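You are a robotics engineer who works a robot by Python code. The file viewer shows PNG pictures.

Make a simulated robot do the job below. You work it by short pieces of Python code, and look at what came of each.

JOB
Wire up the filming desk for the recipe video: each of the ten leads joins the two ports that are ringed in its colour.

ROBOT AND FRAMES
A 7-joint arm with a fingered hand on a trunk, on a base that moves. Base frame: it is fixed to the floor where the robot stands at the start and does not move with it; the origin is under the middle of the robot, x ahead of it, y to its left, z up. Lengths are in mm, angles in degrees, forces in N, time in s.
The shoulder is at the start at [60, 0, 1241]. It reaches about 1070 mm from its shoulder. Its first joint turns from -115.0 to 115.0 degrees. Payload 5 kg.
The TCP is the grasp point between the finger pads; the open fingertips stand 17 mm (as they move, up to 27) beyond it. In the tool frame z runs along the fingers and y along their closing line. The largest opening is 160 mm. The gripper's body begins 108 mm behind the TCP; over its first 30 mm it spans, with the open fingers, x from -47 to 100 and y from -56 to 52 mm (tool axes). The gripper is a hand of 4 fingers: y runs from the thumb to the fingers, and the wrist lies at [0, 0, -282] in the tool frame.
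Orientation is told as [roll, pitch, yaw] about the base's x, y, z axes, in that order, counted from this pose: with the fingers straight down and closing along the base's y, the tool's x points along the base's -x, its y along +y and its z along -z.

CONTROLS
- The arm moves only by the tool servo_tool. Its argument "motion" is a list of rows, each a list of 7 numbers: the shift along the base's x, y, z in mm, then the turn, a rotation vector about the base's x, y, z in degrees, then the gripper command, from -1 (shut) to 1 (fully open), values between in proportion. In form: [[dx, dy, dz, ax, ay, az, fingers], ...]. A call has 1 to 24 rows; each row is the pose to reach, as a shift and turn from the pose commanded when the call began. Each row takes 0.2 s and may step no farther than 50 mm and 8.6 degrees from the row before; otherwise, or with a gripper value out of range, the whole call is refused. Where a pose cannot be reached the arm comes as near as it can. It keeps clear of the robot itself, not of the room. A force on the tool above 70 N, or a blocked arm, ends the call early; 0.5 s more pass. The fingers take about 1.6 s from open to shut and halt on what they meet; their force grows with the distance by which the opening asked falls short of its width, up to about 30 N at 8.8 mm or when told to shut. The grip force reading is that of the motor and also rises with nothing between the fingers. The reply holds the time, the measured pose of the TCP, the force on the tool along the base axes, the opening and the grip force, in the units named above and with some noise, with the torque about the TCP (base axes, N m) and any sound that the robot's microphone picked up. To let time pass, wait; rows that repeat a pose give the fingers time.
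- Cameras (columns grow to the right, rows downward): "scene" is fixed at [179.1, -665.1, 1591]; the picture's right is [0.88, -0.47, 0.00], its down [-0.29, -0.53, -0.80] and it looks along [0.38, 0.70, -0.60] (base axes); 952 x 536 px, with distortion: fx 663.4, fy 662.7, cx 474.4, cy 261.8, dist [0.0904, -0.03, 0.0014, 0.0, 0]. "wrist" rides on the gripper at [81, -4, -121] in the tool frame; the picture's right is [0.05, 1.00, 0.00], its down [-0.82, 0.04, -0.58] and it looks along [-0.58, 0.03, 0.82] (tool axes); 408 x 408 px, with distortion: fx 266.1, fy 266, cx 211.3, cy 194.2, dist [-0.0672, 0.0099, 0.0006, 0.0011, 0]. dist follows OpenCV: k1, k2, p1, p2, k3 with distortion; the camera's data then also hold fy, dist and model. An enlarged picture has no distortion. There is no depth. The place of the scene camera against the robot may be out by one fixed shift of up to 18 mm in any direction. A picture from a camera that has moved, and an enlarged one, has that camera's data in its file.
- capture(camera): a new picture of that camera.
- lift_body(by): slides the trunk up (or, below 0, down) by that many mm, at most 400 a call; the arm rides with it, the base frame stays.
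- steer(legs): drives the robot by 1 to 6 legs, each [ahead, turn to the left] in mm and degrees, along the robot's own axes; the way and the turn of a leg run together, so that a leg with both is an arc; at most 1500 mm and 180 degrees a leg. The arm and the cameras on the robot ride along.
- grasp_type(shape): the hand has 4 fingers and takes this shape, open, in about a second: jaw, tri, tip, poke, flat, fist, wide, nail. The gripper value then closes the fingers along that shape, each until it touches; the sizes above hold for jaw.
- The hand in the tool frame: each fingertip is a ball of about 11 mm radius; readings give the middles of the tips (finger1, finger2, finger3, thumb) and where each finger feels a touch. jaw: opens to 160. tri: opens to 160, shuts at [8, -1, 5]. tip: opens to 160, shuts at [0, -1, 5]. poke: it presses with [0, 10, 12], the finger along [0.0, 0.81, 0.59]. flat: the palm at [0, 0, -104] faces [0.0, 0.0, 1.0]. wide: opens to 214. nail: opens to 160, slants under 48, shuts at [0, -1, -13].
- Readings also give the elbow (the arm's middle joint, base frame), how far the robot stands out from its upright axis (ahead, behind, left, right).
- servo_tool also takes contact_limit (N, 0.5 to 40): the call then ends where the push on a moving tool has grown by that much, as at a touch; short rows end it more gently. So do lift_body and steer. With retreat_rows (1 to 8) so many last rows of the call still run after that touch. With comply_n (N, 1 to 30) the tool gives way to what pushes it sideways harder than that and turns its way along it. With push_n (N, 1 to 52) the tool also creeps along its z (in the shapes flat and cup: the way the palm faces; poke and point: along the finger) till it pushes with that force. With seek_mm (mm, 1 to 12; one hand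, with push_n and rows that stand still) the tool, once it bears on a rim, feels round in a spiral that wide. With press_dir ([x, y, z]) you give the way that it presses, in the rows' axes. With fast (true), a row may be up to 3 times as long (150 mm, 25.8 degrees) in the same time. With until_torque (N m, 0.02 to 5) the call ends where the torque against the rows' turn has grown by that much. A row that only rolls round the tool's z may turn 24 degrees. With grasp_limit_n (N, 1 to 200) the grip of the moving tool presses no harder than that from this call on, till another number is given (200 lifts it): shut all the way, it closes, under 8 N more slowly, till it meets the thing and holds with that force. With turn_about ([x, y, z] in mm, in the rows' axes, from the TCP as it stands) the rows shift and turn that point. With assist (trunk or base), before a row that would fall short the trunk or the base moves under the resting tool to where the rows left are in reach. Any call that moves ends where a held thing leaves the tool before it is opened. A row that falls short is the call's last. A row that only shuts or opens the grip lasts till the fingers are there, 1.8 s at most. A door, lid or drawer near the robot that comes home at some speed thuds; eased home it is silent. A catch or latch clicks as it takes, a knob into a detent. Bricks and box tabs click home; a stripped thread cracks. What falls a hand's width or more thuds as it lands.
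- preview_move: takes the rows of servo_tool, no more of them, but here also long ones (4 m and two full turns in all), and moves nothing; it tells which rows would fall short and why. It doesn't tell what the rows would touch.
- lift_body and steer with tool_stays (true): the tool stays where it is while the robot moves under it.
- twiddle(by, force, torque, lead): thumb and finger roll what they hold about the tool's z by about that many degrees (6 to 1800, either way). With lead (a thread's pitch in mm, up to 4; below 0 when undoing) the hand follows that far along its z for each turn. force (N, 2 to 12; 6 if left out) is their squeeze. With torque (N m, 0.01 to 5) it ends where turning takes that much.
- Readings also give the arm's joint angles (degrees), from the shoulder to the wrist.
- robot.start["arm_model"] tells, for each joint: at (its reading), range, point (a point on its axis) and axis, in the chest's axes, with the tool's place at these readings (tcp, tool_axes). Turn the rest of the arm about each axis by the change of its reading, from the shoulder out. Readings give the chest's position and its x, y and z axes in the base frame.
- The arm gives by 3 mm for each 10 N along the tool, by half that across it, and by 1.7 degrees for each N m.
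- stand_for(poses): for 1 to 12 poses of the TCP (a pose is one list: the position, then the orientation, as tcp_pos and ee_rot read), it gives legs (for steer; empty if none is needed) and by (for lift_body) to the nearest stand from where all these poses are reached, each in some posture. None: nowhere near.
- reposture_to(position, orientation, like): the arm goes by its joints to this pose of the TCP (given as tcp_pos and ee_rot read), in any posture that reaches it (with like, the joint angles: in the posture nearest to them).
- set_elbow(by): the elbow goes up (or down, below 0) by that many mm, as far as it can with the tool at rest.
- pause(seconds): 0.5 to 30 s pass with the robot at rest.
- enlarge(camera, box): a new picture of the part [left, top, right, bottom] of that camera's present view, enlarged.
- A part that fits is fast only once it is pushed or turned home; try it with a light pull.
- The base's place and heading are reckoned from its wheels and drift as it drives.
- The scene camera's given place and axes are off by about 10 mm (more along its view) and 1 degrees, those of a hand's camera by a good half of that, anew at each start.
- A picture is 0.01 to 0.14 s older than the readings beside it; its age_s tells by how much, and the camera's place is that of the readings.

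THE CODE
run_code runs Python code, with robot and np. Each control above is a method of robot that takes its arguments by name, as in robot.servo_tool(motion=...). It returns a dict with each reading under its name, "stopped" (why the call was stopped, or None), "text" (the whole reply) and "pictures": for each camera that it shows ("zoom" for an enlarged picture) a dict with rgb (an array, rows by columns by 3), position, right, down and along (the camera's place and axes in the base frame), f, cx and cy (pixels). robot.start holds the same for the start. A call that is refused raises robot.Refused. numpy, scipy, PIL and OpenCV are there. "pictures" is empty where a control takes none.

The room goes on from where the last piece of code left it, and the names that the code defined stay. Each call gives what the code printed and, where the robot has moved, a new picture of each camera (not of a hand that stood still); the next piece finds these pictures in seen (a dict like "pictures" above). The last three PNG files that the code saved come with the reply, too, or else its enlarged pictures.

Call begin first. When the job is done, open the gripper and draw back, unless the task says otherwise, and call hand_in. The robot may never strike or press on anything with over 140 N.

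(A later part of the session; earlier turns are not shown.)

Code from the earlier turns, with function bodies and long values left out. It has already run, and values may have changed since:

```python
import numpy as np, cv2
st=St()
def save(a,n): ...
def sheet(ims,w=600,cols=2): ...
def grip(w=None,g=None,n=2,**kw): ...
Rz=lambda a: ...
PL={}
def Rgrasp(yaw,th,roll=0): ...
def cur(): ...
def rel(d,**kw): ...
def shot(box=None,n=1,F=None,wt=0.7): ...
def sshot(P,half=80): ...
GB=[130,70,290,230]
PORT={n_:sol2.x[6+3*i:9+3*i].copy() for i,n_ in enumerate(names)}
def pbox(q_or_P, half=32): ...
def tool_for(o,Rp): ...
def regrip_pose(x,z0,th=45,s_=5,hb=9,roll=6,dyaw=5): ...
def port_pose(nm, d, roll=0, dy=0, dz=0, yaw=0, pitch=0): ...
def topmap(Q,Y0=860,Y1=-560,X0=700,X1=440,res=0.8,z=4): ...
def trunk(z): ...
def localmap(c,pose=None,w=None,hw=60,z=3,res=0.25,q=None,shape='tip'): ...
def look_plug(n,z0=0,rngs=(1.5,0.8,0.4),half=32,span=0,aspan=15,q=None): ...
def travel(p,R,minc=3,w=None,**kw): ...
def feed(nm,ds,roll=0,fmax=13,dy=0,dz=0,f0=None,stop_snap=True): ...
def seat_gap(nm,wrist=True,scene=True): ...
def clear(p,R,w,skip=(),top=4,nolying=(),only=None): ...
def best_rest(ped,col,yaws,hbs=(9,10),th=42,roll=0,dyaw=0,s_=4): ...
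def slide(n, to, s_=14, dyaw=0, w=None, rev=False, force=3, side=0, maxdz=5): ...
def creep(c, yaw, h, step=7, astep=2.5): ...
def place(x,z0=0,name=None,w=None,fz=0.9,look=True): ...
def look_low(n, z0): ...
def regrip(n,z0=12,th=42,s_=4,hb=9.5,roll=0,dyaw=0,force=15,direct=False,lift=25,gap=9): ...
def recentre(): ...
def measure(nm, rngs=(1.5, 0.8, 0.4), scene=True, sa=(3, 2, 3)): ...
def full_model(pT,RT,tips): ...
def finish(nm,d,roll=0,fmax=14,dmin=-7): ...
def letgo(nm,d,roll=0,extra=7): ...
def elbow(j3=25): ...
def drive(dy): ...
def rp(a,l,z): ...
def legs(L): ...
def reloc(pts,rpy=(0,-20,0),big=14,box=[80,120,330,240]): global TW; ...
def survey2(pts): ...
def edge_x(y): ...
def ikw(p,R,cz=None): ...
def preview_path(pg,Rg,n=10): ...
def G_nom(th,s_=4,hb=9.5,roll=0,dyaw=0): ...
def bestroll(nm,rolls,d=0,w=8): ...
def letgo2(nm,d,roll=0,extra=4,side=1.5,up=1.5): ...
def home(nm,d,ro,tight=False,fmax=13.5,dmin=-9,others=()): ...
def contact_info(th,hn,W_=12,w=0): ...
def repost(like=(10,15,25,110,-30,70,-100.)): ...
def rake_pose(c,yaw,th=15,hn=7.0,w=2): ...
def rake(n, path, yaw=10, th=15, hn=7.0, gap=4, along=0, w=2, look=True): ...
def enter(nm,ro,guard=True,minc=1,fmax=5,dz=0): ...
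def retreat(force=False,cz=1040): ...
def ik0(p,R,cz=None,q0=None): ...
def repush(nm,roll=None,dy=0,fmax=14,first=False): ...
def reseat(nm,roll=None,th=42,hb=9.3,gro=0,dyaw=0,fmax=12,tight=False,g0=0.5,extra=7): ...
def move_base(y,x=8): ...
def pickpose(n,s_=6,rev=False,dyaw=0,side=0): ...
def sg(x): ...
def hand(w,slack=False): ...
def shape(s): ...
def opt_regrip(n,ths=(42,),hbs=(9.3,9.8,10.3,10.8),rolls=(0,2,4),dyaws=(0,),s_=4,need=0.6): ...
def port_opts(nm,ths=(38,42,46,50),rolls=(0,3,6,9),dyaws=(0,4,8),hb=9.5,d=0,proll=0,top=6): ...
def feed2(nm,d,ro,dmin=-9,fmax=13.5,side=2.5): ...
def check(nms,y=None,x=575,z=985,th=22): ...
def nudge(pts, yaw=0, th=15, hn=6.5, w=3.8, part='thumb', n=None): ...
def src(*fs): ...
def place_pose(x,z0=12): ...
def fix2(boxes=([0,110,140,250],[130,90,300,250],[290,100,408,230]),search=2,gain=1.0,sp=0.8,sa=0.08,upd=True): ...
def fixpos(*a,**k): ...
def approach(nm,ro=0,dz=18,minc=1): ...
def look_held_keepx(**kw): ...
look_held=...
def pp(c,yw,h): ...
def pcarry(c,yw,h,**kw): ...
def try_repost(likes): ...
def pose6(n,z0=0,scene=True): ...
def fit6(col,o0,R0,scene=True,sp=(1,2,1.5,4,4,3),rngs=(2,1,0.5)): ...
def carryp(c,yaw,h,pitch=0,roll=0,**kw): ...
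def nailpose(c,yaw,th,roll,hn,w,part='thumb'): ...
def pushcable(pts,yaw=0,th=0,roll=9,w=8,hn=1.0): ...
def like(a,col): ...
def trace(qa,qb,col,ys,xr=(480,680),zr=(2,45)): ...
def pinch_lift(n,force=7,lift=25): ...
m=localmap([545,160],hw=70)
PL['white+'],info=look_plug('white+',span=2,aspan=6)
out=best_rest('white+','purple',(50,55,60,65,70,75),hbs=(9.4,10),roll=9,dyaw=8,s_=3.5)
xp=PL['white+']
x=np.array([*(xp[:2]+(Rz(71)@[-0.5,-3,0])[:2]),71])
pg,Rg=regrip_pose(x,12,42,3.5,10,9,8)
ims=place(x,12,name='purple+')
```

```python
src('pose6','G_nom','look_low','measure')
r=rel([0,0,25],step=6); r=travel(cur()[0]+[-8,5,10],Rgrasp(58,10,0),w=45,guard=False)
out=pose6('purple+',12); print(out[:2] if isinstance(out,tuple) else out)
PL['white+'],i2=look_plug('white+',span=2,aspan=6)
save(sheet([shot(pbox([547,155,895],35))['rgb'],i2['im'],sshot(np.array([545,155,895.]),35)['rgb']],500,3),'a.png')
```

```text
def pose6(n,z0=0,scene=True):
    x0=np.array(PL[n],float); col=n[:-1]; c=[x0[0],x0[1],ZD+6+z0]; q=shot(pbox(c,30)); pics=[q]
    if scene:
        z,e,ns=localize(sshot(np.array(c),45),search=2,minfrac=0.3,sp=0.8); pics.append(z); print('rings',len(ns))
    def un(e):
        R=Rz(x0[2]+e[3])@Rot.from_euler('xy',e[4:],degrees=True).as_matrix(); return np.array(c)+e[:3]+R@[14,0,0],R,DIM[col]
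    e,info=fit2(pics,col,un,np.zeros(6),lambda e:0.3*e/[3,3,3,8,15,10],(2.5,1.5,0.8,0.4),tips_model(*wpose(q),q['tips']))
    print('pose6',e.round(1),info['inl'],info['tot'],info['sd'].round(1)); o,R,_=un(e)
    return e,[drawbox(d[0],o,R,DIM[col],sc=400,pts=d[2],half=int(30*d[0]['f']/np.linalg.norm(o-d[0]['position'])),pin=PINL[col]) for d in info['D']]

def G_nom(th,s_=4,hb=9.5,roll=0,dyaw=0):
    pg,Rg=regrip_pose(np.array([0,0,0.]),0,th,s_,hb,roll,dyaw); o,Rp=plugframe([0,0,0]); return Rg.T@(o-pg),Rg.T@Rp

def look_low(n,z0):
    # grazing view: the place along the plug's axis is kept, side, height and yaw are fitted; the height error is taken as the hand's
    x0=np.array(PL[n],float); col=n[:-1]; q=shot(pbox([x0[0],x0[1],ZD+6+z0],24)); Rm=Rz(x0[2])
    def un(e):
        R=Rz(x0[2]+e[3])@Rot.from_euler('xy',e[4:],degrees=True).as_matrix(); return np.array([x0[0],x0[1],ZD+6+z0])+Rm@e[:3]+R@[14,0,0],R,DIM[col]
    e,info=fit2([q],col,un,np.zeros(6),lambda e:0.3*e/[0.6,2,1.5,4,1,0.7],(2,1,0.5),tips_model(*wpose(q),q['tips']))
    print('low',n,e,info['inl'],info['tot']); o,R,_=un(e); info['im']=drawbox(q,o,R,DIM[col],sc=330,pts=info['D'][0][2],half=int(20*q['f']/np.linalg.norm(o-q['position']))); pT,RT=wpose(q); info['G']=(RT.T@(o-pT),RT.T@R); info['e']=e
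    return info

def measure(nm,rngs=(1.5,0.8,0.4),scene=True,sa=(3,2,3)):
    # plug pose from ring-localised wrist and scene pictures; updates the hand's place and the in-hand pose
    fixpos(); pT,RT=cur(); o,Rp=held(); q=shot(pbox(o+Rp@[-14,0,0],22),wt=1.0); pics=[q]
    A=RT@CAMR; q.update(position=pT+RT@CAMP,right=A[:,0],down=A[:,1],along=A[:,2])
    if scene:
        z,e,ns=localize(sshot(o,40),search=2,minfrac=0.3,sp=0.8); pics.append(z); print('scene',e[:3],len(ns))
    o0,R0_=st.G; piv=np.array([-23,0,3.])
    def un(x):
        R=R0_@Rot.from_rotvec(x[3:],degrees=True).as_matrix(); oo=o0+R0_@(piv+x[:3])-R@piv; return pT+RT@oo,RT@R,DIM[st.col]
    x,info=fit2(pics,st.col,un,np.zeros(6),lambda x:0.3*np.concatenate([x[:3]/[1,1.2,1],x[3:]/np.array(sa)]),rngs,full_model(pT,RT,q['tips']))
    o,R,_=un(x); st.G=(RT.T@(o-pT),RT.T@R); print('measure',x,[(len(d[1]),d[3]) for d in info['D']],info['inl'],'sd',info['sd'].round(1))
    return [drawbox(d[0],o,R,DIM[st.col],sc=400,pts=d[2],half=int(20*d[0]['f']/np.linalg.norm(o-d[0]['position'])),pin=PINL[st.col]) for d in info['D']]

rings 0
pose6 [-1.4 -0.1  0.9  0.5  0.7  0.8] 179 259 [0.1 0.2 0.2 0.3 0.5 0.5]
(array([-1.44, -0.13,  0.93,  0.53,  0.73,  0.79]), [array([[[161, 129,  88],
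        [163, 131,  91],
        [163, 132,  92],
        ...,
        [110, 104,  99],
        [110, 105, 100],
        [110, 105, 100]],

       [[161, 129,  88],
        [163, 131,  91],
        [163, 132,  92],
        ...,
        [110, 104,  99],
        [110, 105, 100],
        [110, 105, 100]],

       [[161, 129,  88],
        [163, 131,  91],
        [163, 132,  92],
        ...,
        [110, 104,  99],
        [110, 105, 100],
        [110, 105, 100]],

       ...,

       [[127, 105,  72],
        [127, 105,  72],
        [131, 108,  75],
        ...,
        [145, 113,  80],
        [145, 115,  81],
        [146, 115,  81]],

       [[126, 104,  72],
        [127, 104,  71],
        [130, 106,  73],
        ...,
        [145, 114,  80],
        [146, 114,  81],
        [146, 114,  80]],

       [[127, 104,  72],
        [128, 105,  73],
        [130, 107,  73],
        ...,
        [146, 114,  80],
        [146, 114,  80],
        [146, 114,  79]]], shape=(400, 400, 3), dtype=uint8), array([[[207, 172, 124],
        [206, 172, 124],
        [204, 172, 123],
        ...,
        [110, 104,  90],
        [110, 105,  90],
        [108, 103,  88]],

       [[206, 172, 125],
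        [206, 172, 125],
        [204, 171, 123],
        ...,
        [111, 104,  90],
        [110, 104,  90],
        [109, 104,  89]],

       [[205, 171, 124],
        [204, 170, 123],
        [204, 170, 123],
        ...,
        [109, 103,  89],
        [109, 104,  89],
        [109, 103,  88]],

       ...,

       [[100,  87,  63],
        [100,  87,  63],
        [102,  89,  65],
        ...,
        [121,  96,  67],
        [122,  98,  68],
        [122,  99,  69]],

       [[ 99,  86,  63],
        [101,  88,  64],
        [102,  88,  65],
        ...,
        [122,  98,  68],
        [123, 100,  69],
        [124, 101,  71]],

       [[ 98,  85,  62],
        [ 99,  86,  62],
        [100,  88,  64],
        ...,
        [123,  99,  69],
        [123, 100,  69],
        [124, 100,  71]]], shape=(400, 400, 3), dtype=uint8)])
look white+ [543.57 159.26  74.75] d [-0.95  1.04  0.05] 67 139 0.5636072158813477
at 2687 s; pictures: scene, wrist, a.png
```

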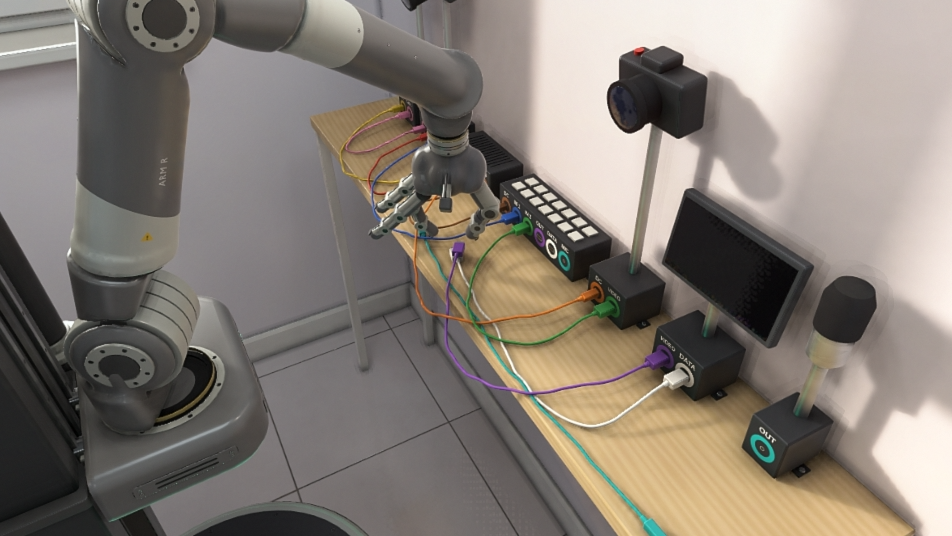

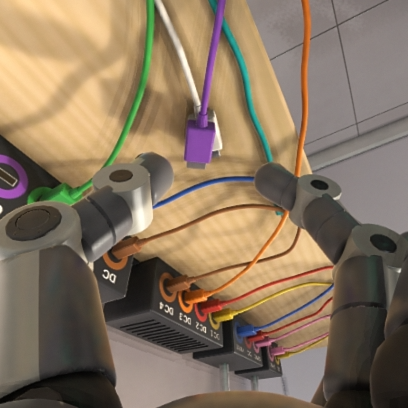

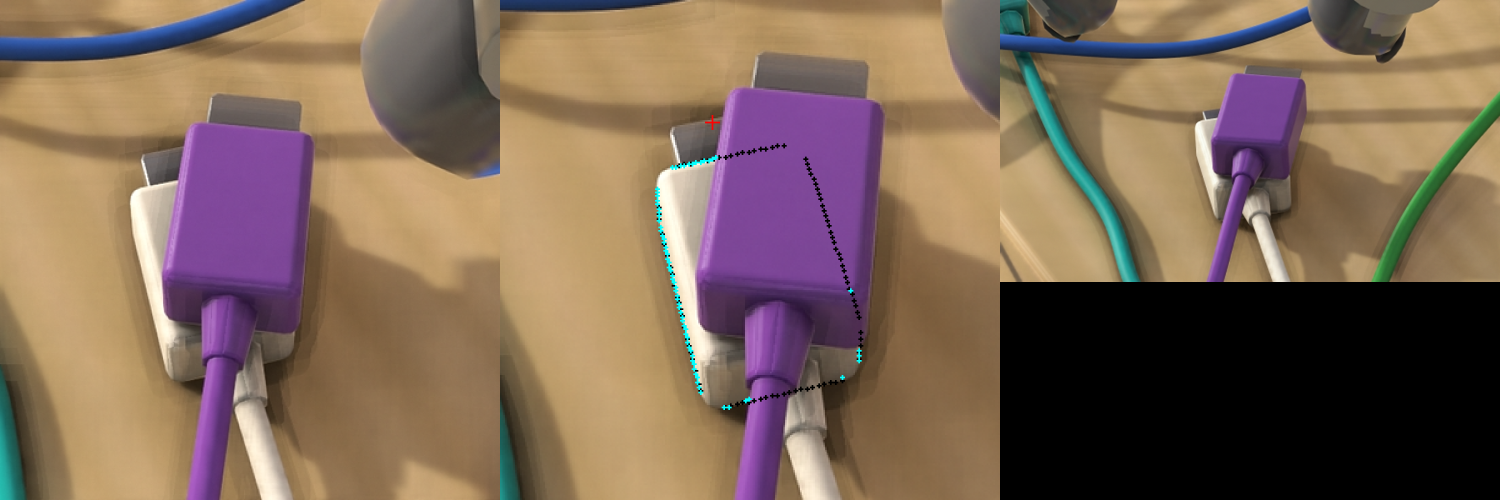

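```python
PL['purple+'],info=look_plug('purple+',12,span=2,aspan=5)
kw=opt_regrip('purple+',hbs=(9.6,10,10.4),rolls=(7,9),dyaws=(6,8),s_=3.5,need=5); print(kw)
st.slack=True
for ww in (15,22,28): print(ww,clear(*regrip_pose(PL['purple+'],12,42,3.5,10,9,8),ww,nolying=['purple+'],top=4))
st.col='purple'
o_=port_opts('S_purple',ths=(42,),rolls=(6,9,11),dyaws=(5,8,10),hb=10,d=4,top=9)
print(ik0(*regrip_pose(PL['purple+'],12,42,3.5,10,9,8),1040,st.last['joint angles']),ik0(*regrip_pose(PL['purple+'],12,42,3.5,10,9,8),960,st.last['joint angles']))
save(info['im'],'a.png')
```

```text
look purple+ [547.56 157.13  53.92] d [-1.11  0.42  0.31] 134 136 0.9664731621742249
{'th': 42, 's_': 3.5, 'hb': 9.6, 'roll': 7, 'dyaw': 6} (1.6, 'thumb', 'white+')
{'th': 42, 's_': 3.5, 'hb': 10, 'roll': 7, 'dyaw': 6} (1.9, 'thumb', 'white+')
{'th': 42, 's_': 3.5, 'hb': 10.4, 'roll': 7, 'dyaw': 6} (2.1, 'thumb', 'white+')
{'th': 42, 's_': 3.5, 'hb': 10.4, 'roll': 7, 'dyaw': 6}
15 [(1.3, 'thumb', 'white+'), (2.5, 'nails', 'desk'), (5.7, 'finger', 'white+'), (7.4, 'thumb', 'white+boot')]
22 [(1.8, 'nails', 'desk'), (3.9, 'thumb', 'white+'), (6.8, 'thumb', 'desk'), (8.2, 'finger', 'white+')]
28 [(1.3, 'nails', 'desk'), (6.2, 'thumb', 'desk'), (6.3, 'thumb', 'white+'), (10.5, 'finger', 'white+')]
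(42, 11, 10, [(0.8, 'finger', 'plug_S_green'), (1.2, 'nails', 'plug_S_green')])
(42, 9, 10, [(0.4, 'finger', 'plug_S_green'), (1.2, 'nails', 'plug_S_green')])
(42, 11, 8, [(0.4, 'finger', 'plug_S_green'), (1.3, 'nails', 'plug_S_green')])
(42, 9, 8, [(-0.1, 'finger', 'plug_S_green'), (1.3, 'nails', 'plug_S_green')])
(42, 6, 10, [(-0.2, 'finger', 'plug_S_green'), (1.2, 'nails', 'plug_S_green')])
(42, 11, 5, [(-0.2, 'finger', 'plug_S_green'), (1.0, 'nails', 'plug_S_green')])
(42, 6, 8, [(-0.8, 'finger', 'plug_S_green'), (1.4, 'nails', 'plug_S_green')])
(42, 9, 5, [(-0.8, 'finger', 'plug_S_green'), (1.2, 'nails', 'plug_S_green')])
(42, 6, 5, [(-1.5, 'finger', 'plug_S_green'), (1.5, 'nails', 'plug_S_green')])
([70, 40, 71, 124, -1, 36, -168], np.float64(0.01)) ([78, 33, 81, 121, 0, 47, -168], np.float64(0.02))
at 2687 s; pictures: a.png
```

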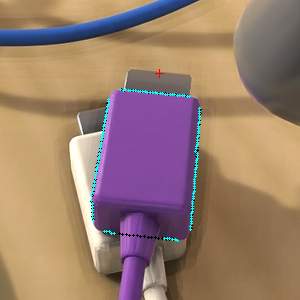

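```python
trunk(990)
pg,Rg=regrip_pose(PL['purple+'],12,42,3.5,10,9,8); print(preview_path(pg+[0,0,50],Rg)[:150])
ims=regrip('purple+',12,th=42,s_=3.5,hb=10,roll=9,dyaw=8,force=14,gap=8)
save(sheet(ims+[shot(GB)['rgb']],450,3),'a.png'); print(st.G,G_nom(42,3.5,10,9,8)[0])
```

```text
every row is in reach
[(5.9, 'thumb', 'white+'), (10.1, 'finger', 'white+'), (12.1, 'thumb', 'white+boot')]
look purple+ [548.21 156.92  53.88] d [ 0.65 -0.21 -0.04] 87 122 0.9543617367744446
low purple+ [ 0.04 -0.57 -0.33  0.16  0.11  0.01] 67 93
at plug [0.02, -0.42, -0.02] None [76.5, 43.0, 82.9, 122.4, -13.4, 43.1, -157.3]
low purple+ [ 0.05  0.18 -0.13 -0.47  0.11  0.21] 68 104
shut w 13.7 gf 14.0 F [0.02, 0.07, 0.08] tips [0.2, 16.6, 6.2] [-0.1, -20.3, 4.3] [30.2, 94.5, 4.0] touch [None, [0.3, 10.3, 4.9], None, [0.6, -10.7, 5.8]] 
held d [0.12 0.51 0.28] [ 3.08 -0.03  2.27] 50 52 sd [0.4 0.3 0.8 0.4 0.9]
(array([-16.14,  -3.19,  23.28]), array([[-0.75,  0.02, -0.66],
       [-0.1 ,  0.98,  0.15],
       [ 0.65,  0.18, -0.74]])) [-15.85  -4.73  23.55]
at 2699 s; pictures: scene, wrist, a.png
```

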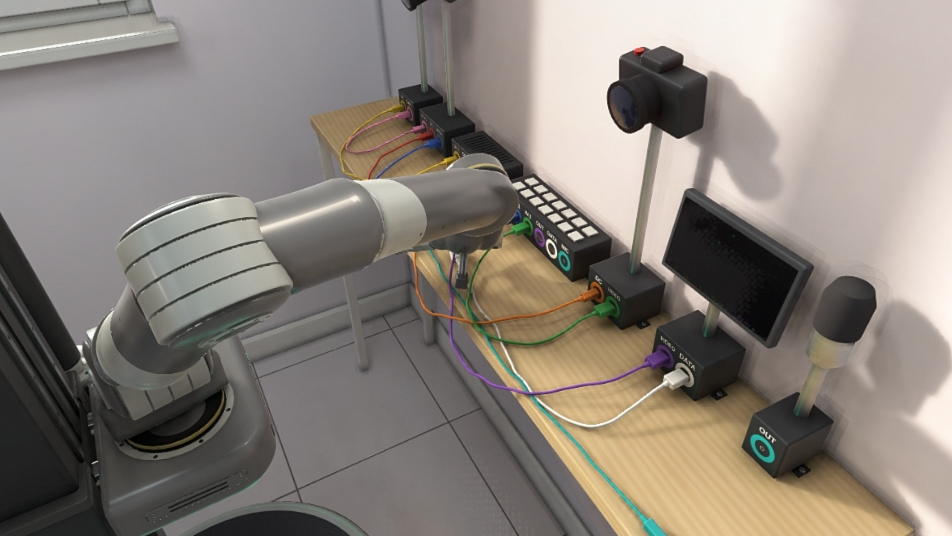

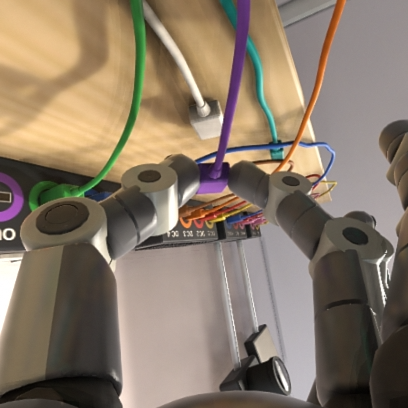

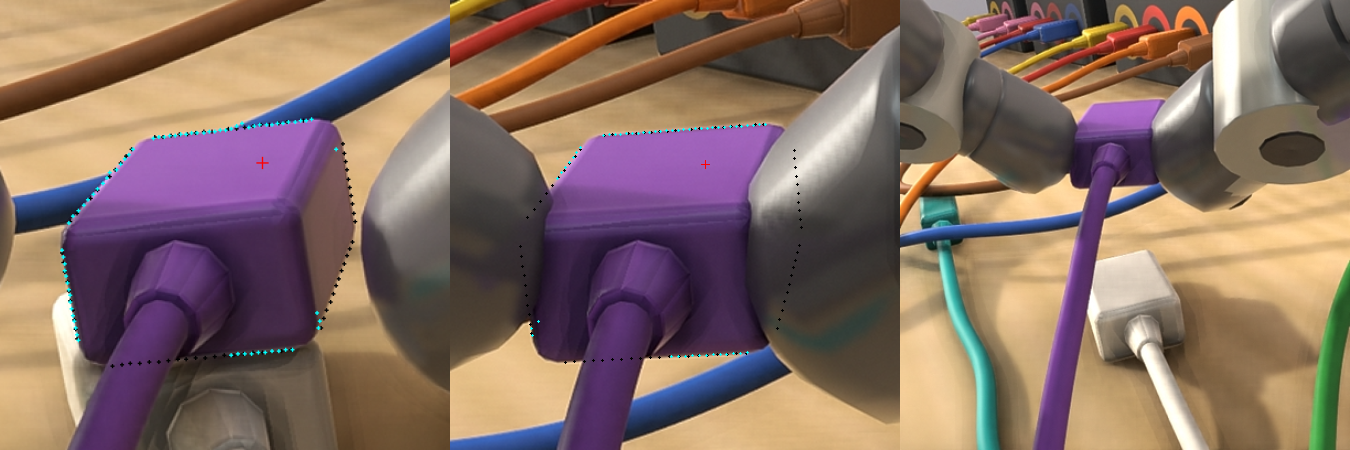

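```python
_like4=like
def like(a,col):
    if col=='purple':
        a=np.asarray(a,float); s=a.sum(-1)+8; bg=(a[...,2]-a[...,1])/s; rg=(a[...,0]-a[...,1])/s
        return sg((bg-0.05)/0.012)*sg((rg-0.04)/0.012)*sg((a.max(-1)-30)/5)
    return _like4(a,col)
recentre(); ims=look_held(rngs=(1.5,0.8,0.4))['im']
r=carryp([555,150],48,70,pitch=12,step=10)
r=carryp([580,125],22,72,pitch=15,step=12)
r=carryp([605,105],0,66,pitch=8,step=12)
trunk(950)
r=carryp([610,PORT['S_purple'][1]],0,64,step=10)
recentre(); ims+=measure('S_purple',rngs=(2,1.2,0.8,0.4),sa=(4,3,4)); ims+=measure('S_purple')
save(sheet(ims,400,5),'a.png'); print(st.G,st.last['mean force'] if 'mean force' in st.last else st.last['wrist_force'])
```

```text
recentre -0.7
held d [-0.06  0.69  0.02] [0.31 0.08 0.3 ] 52 53 sd [0.3 0.3 0.7 0.4 0.8]
[555, 150] 48 70 [77.9, 28.5, 88.8, 117.1, -17.3, 52.9, -143.7] 14.3
[580, 125] 22 72 [82.6, 14.0, 88.6, 119.3, -6.4, 44.4, -123.5] 14.4
[605, 105] 0 66 [102.4, 6.0, 107.7, 126.8, -2.4, 24.2, -95.6] 14.4
[610, np.float64(105.29760205122433)] 0 64 [113.4, 13.4, 122.3, 129.4, -26.6, 19.1, -72.0] 14.4
recentre -0.1
fix2 [ 0.55 -0.43 -0.34] [-0.12  0.07 -0.21] [('S_teal', 0.87), ('S_blue', 0.49), ('S_purple', 0.35), ('S_white', 0.4), ('S_brown', 0.75)]
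scene [-0.37 -0.14  0.3 ] 4
measure [ 0.25  0.41 -0.07 -0.39 -0.66 -0.84] [(52, 52), (61, 64)] 109 sd [0.1 0.3 0.1 0.7 0.3 0.8]
fix2 [ 0.01 -0.02 -0.02] [-0.05  0.02 -0.09] [('S_teal', 0.87), ('S_blue', 0.49), ('S_purple', 0.35), ('S_white', 0.4), ('S_brown', 0.75)]
scene [-0.34 -0.11  0.34] 4
measure [-0.01  0.04  0.02 -0.04 -0.03  0.02] [(51, 51), (61, 63)] 108 sd [0.1 0.3 0.1 0.7 0.3 0.8]
(array([-16.45,  -3.12,  23.26]), array([[-0.76,  0.02, -0.65],
       [-0.11,  0.98,  0.15],
       [ 0.64,  0.18, -0.75]])) [-0.1, -0.1, -0.3]
at 2705 s; pictures: scene, wrist, a.png
```

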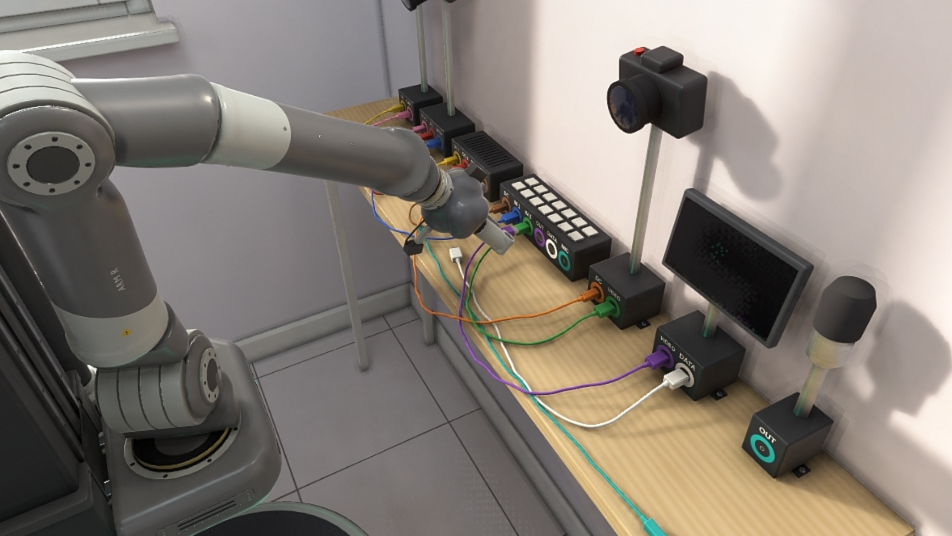

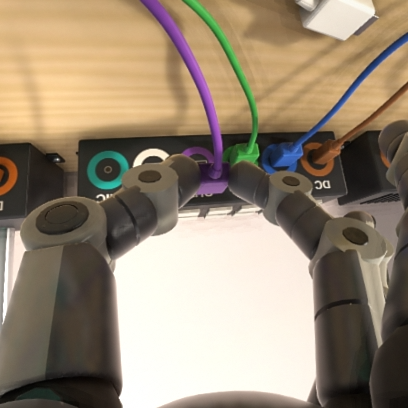

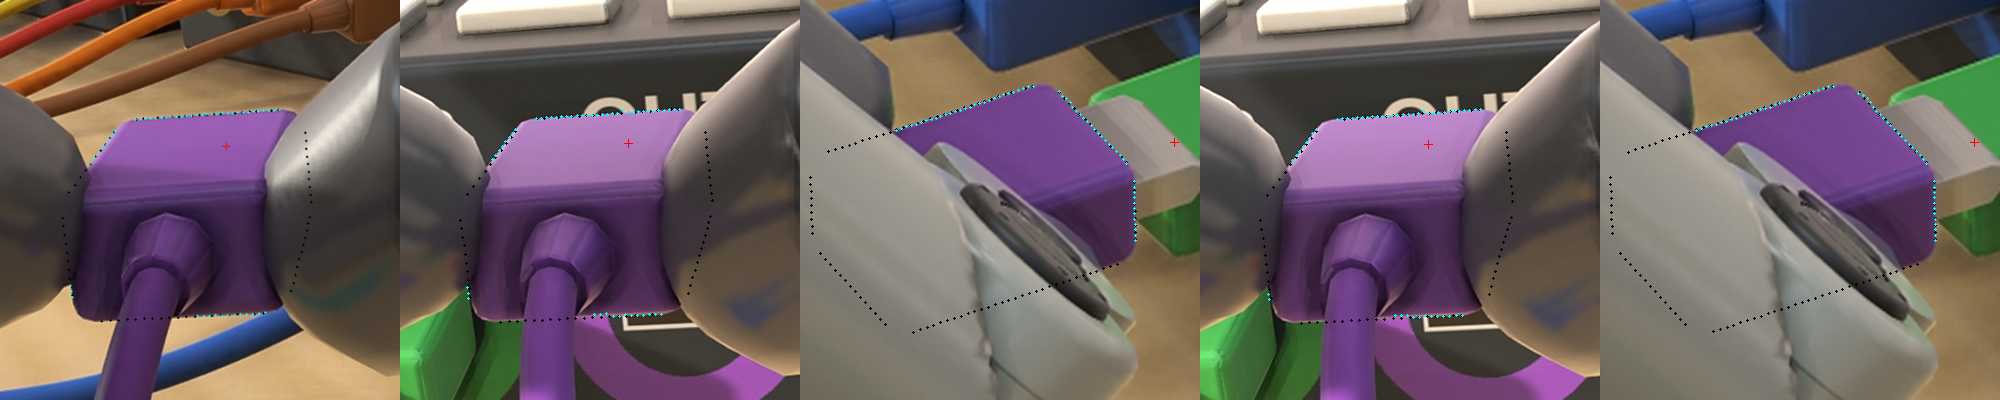

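```python
nm='S_purple'
for d in (21,12,2): 
    P=tool_for(*port_pose(nm,d,0)); print(d,preview_path(*P)[:100],ik0(*P,950,st.last['joint angles']),clear(*P,16,top=2))
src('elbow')
save(shot(GB)['rgb'],'a.png')
```

```text
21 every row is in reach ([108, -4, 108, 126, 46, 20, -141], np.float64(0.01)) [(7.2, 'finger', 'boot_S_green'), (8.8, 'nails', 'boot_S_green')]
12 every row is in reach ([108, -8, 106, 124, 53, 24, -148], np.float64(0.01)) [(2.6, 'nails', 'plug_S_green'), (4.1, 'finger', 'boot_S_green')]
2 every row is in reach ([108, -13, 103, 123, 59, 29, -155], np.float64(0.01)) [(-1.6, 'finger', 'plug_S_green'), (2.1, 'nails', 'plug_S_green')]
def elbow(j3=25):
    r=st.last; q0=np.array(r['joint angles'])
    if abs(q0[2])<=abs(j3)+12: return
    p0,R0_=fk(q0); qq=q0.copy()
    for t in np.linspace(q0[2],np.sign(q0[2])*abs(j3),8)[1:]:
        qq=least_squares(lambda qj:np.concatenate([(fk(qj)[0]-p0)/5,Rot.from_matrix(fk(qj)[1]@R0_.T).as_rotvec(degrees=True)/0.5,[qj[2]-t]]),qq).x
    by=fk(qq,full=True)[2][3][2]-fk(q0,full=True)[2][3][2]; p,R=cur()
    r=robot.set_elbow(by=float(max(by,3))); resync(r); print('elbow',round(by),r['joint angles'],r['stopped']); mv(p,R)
at 2705 s; pictures: scene, wrist, a.png
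```

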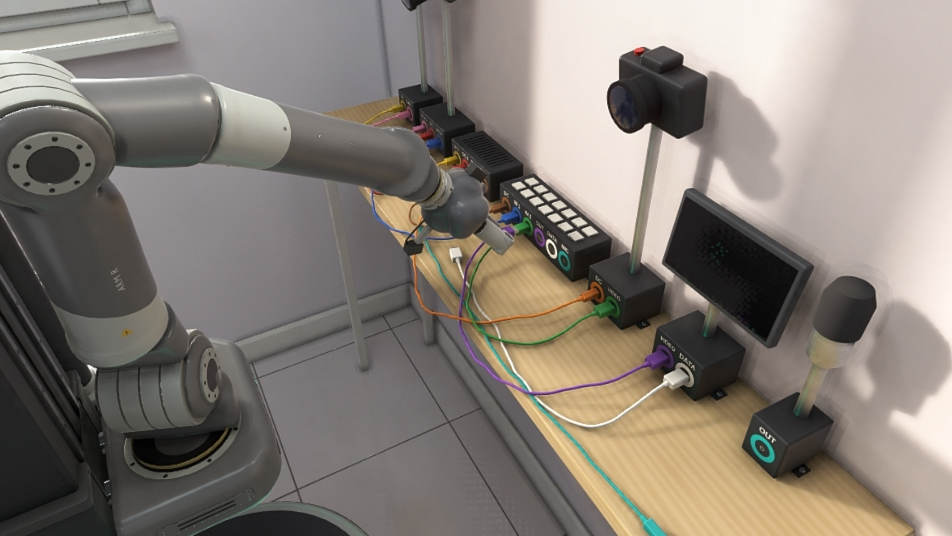

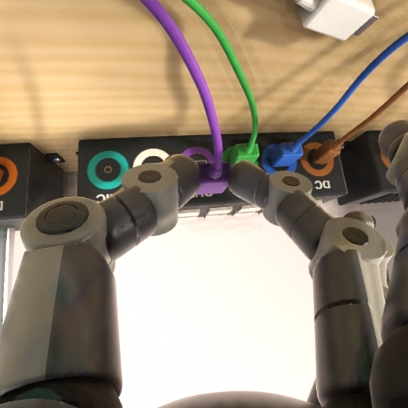

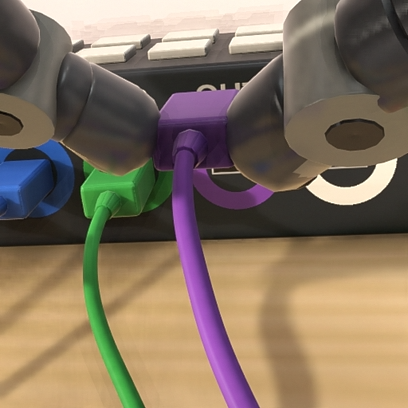

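```python
ims=approach('S_purple',0)
print(st.last['joint angles'])
d=feed('S_purple',[9.5,8.5,7.5,6.5,5.5],0,fmax=5)
save(sheet(ims+[sshot(PORT['S_purple'],30)['rgb'],shot(GB)['rgb']],450,4),'a.png')
```

```text
fix2 [-0.18 -0.34 -0.84] [-0.24 -0.09  0.07] [('S_teal', 0.58), ('S_brown', 0.66)]
fix2 [-0.66  1.37  0.86] [ 0.03 -0.01  0.04] [('S_teal', 0.39), ('S_purple', 0.39), ('S_brown', 0.61)]
fix2 [ 0.32 -0.84  0.38] [ 0.05  0.09 -0.  ] [('S_teal', 0.39), ('S_purple', 0.41), ('S_brown', 0.61)]
scene [-0.12  0.17  0.22] 4
measure [-0.25  0.06  0.08 -0.37 -0.28 -0.31] [(51, 51), (32, 52)] 83 sd [0.2 0.2 0.1 0.8 0.3 0.7]
fix2 [-0.37  0.    0.27] [-0.04  0.15 -0.25] [('S_teal', 0.38), ('S_purple', 0.42), ('S_brown', 0.62)]
[73.8, 13.7, 81.2, 124.4, -23.8, 15.2, -76.0] [0.0, -0.07, -0.04]
[73.8, 13.7, 81.2, 124.4, -23.8, 15.2, -76.0]
9.5 [-0.1 -0.  -0.2] w 14.4 gf 14.1 idle False False [94.7, 5.6]
8.5 [-1.4  0.3  0.2] w 14.2 gf 13.7 idle False False [94.7, 5.6]
7.5 [-1.5  0.4  0.4] w 14.2 gf 14.2 idle False False [94.7, 5.6]
6.5 [-3.4 -0.7  0.3] w 14.3 gf 14.4 idle False False [94.7, 5.6]
5.5 [-4.   0.4  0.3] w 14.3 gf 14.2 idle False False [94.7, 5.6]
at 2714 s; pictures: scene, wrist, a.png
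```

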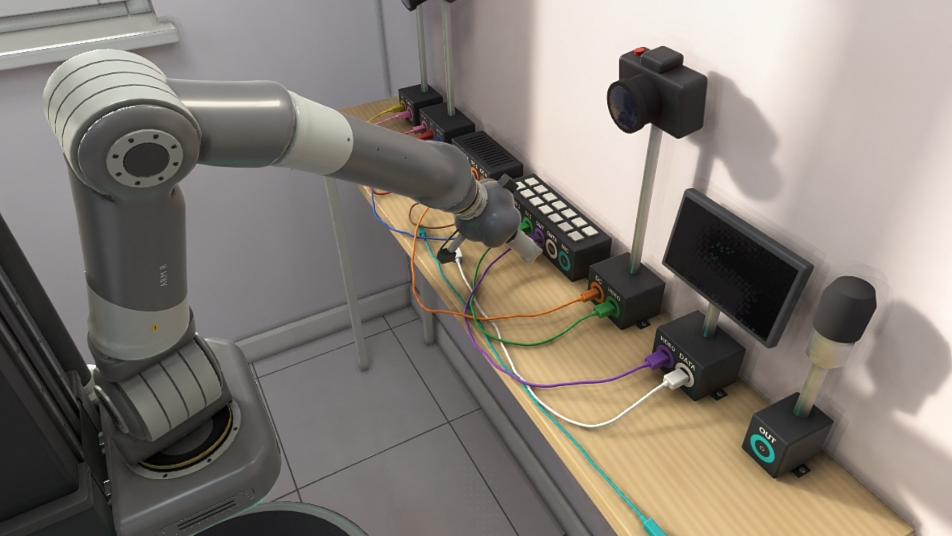

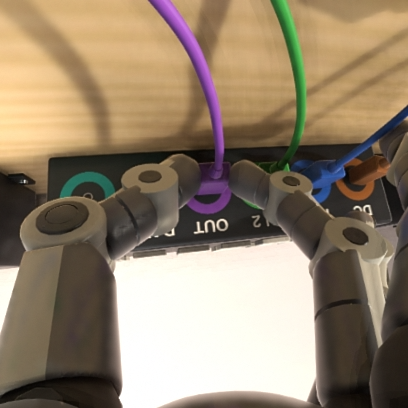

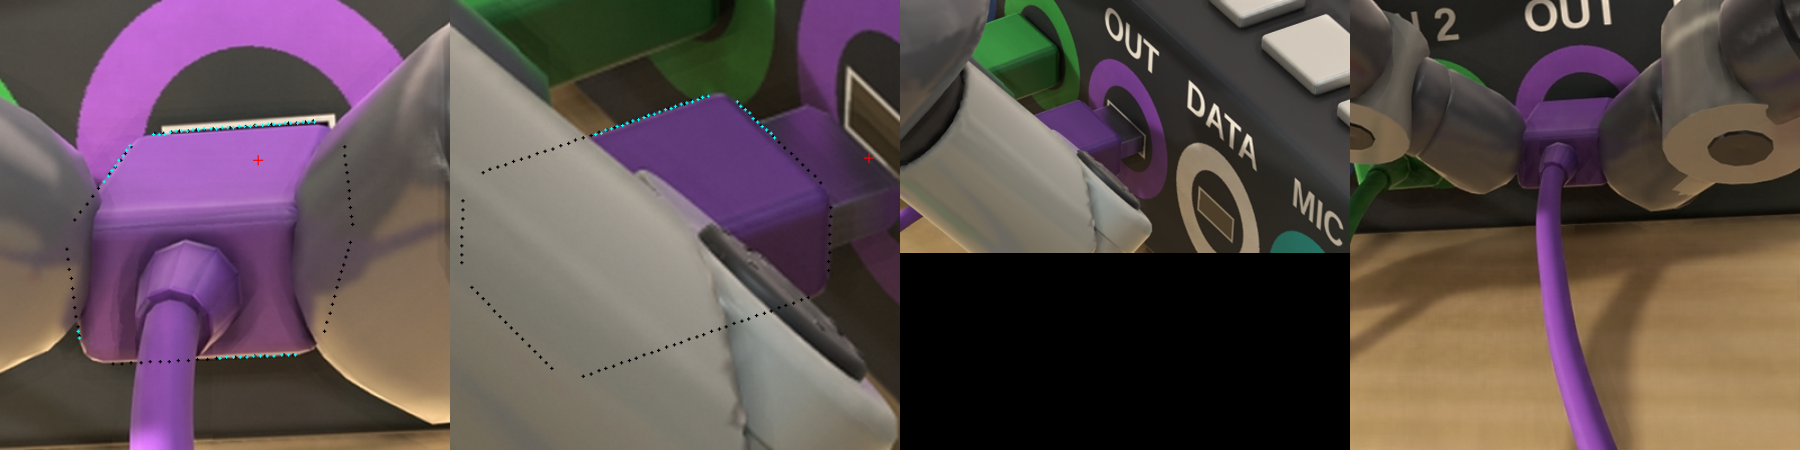

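```python
d=feed2('S_purple',5.5,0,dmin=0.5,fmax=11,side=2.5)
z=sshot(PORT['S_purple'],25)
save(sheet([z['rgb'],shot(GB)['rgb']],700,2),'a.png')
```

```text
feed 4.5:-6/-0.2/0.5 3.5:-7/-0.8/1.4 2.5:-8/-0.6/1.1 1.5:-9/-0.9/0.9 0.5:-10/-1.2/1.4 w 14.4 14.1 None [None, [-0.2, 12.5, 4.8], None, [0.9, -10.1, 4.5]]
at 2719 s; pictures: scene, wrist, a.png
```

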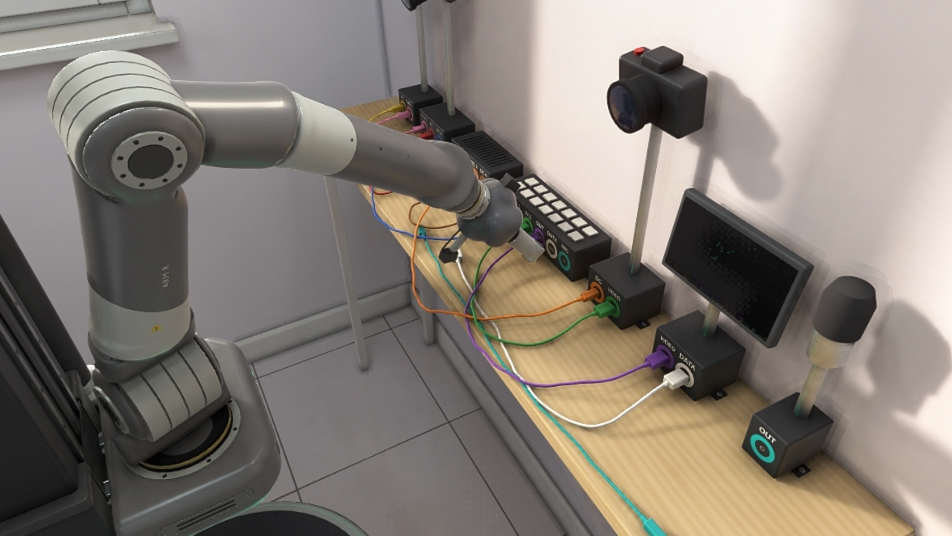

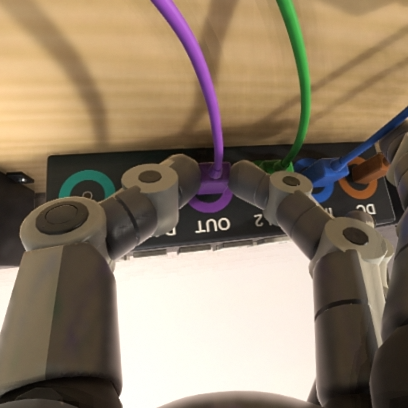

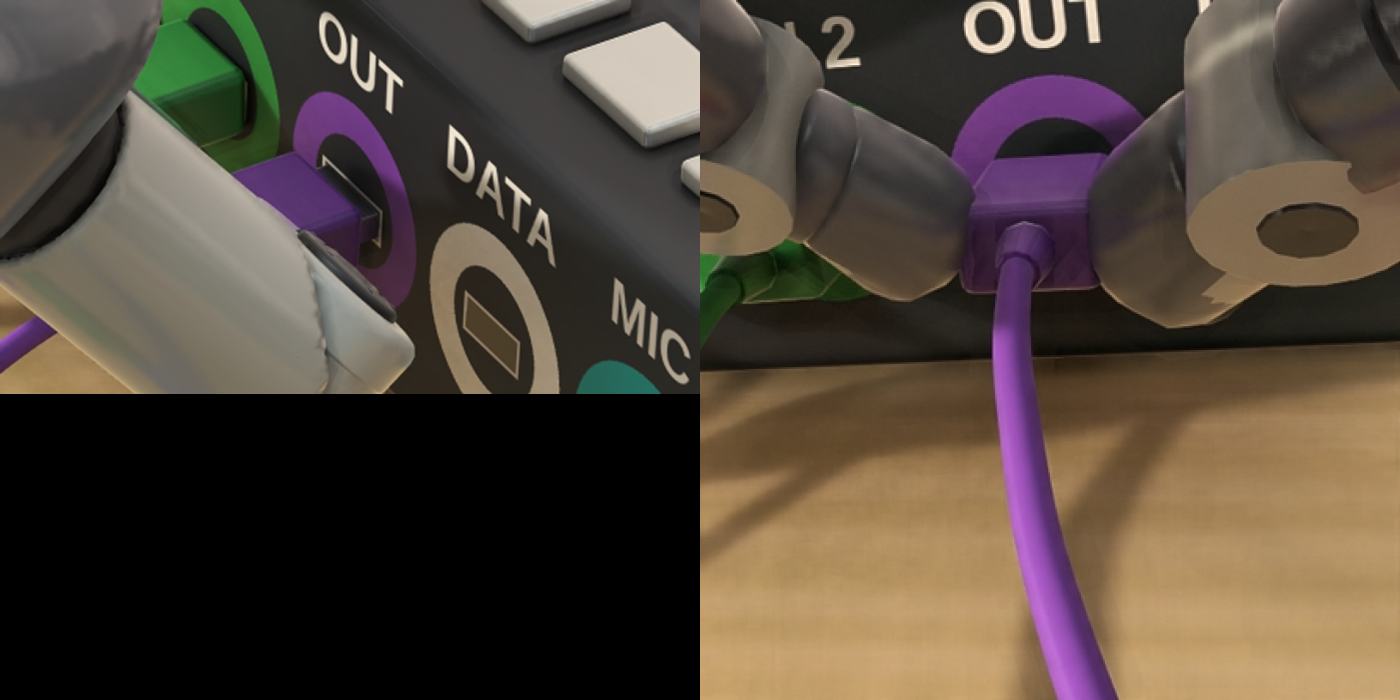

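```python
letgo2('S_purple',d,0,extra=3,side=-2.5)
r=rel([-8,0,18]); r=grip(30); st.w=30
x,ims=seat_gap('S_purple'); ims+=seat_gap('S_green')[1]
save(sheet(ims,330,4),'a.png')
```

```text
unloaded at 4.6 [-1.26, -0.49, 2.18]
open [-0.88, -2.67, 0.77] [None, [-3.6, 33.3, 8.0], None, None] 22.3
gap S_purple [ 4.31 -0.43 -0.06  1.08 -1.87  3.55] 185 206
gap S_green [ 0.42  0.3   0.23 -0.96 -0.52 -2.13] 174 211
at 2726 s; pictures: scene, wrist, a.png
```

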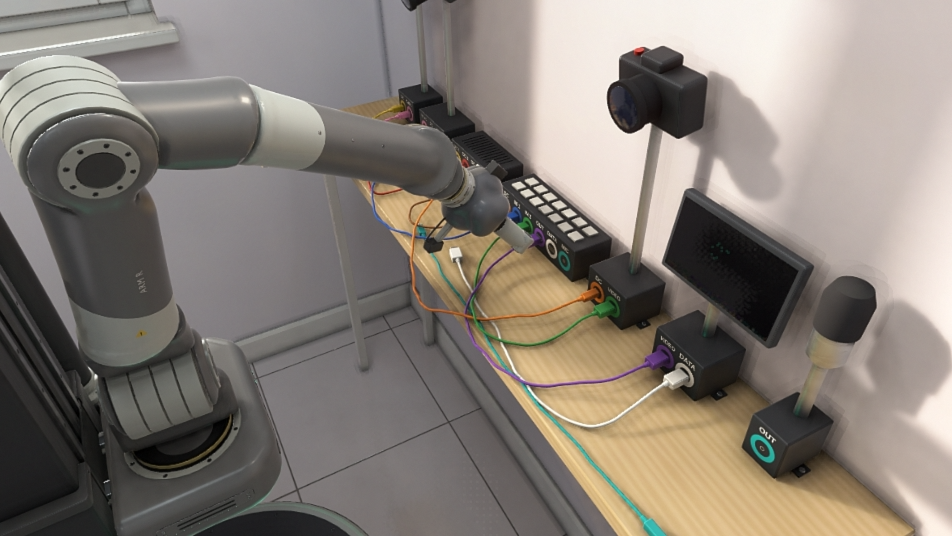

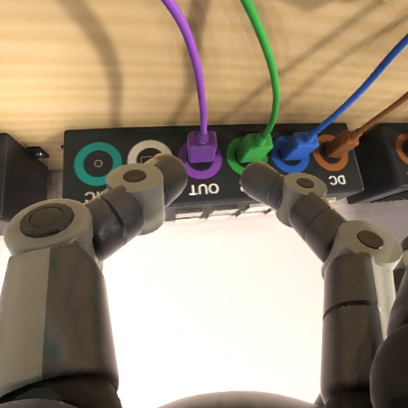

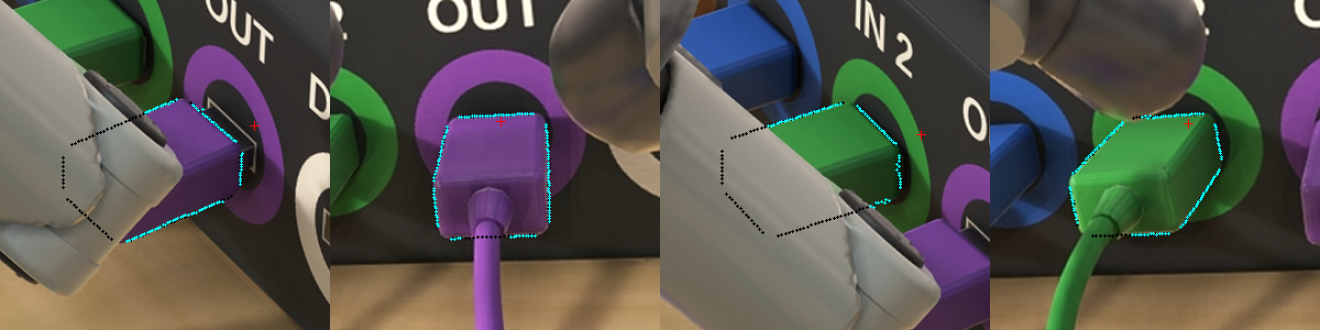

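```python
ims=repush('S_purple',8,0)
ims+=seat_gap('S_green')[1]
save(sheet(ims,330,4),'a.png'); print(st.heard)
```

```text
[(3.0, 'finger', 'plug_S_green'), (3.8, 'finger', 'boot_S_green'), (6.4, 'nails', 'plug_S_green')]
fix2 [0.36 0.92 0.37] [-0.04 -0.01  0.03] [('S_teal', 0.97), ('S_blue', 0.47), ('S_green', 0.57), ('S_purple', 0.55), ('S_white', 0.6), ('S_brown', 0.76), ('S_blue', 0.36)]
at push w 18.5 gf 0.0 F [-0.12, 0.21, -0.36] tips [-0.5, 18.8, 6.5] [0.5, -22.1, 4.1] [29.7, 123.6, -13.6] touch None 
HEARD snap
push 14:-3/-0/-0 w4 13:-4/0/0 w4 12:-6/0/0 w4 11:-9/1/0 w5 10:-10/1/-0 w5 9:-8/1/0 w5 8:-8/0/-0 w5 7:-10/0/0 w5 6:-11/-0/0 w5 5:-14/-0/0 w5
gap S_purple [-0.01 -0.06  0.06  0.58 -0.84 -0.29] 201 220
gap S_green [ 0.32  0.35  0.11 -0.85 -0.35 -1.82] 212 240
snap
at 2748 s; pictures: scene, wrist, a.png
```

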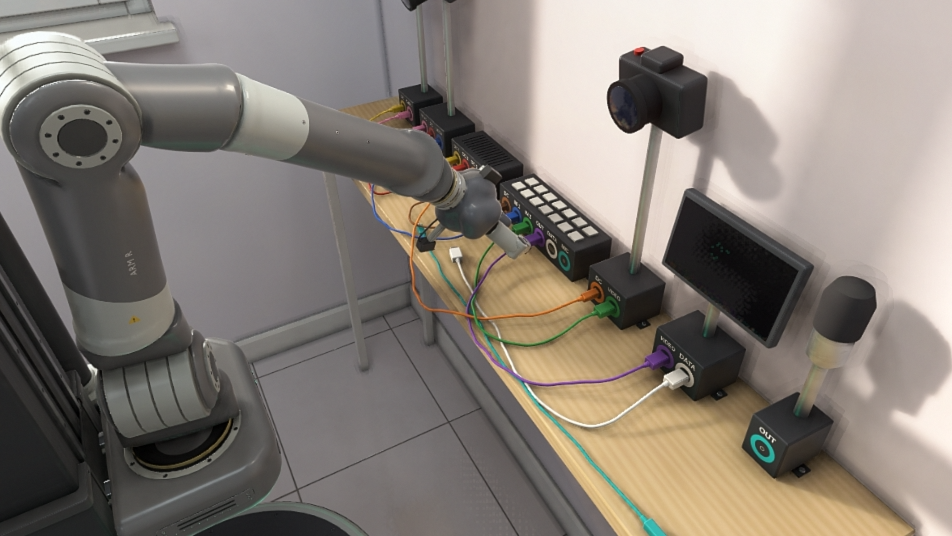

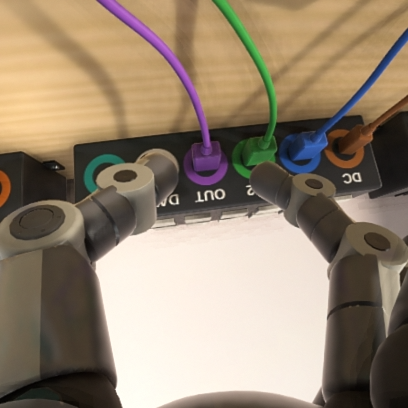

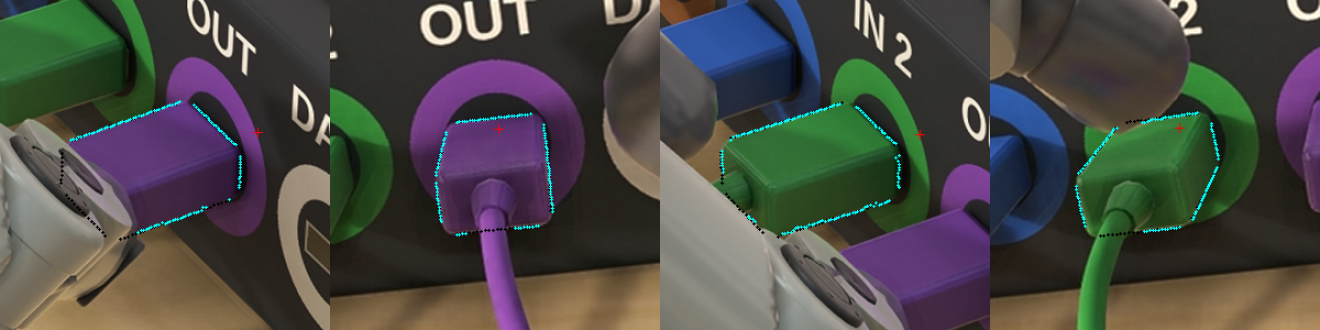

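```python
retreat(force=True)
Q=survey2([[520,260,1120],[520,110,1120],[520,-50,1120],[510,-220,1120],[490,-380,1120]])
m=topmap(Q,340,-560,X1=410,res=0.55); save(m,'a.png'); print(st.last['joint angles'],PL); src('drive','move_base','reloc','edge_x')
```

```text
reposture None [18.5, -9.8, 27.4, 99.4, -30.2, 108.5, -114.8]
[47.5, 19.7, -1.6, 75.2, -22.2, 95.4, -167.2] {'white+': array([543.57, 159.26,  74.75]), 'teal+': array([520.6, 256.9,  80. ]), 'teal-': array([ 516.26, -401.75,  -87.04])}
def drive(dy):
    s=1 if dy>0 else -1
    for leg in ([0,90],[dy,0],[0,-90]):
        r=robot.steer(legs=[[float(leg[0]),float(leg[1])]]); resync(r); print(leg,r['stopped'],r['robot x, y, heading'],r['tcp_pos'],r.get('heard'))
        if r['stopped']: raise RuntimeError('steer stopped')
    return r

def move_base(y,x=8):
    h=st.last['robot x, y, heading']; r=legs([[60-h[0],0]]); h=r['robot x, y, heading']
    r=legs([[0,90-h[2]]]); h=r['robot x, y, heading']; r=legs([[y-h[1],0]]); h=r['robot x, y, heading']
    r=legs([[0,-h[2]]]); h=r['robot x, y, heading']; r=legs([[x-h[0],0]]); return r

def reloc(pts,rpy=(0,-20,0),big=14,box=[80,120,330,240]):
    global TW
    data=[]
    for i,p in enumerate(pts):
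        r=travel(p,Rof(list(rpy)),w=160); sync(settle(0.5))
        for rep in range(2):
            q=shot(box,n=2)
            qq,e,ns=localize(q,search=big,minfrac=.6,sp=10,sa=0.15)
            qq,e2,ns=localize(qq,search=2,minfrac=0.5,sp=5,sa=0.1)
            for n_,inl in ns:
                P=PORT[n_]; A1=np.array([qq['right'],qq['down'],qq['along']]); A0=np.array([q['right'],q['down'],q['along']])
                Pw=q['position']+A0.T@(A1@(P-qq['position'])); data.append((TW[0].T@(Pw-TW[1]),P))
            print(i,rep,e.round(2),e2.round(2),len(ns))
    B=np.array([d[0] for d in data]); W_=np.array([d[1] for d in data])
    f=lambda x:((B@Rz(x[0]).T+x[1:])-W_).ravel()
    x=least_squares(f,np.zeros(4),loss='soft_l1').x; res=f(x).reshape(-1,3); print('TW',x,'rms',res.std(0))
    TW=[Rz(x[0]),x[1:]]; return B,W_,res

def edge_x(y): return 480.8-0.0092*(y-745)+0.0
at 2768 s; pictures: scene, wrist, a.png
```

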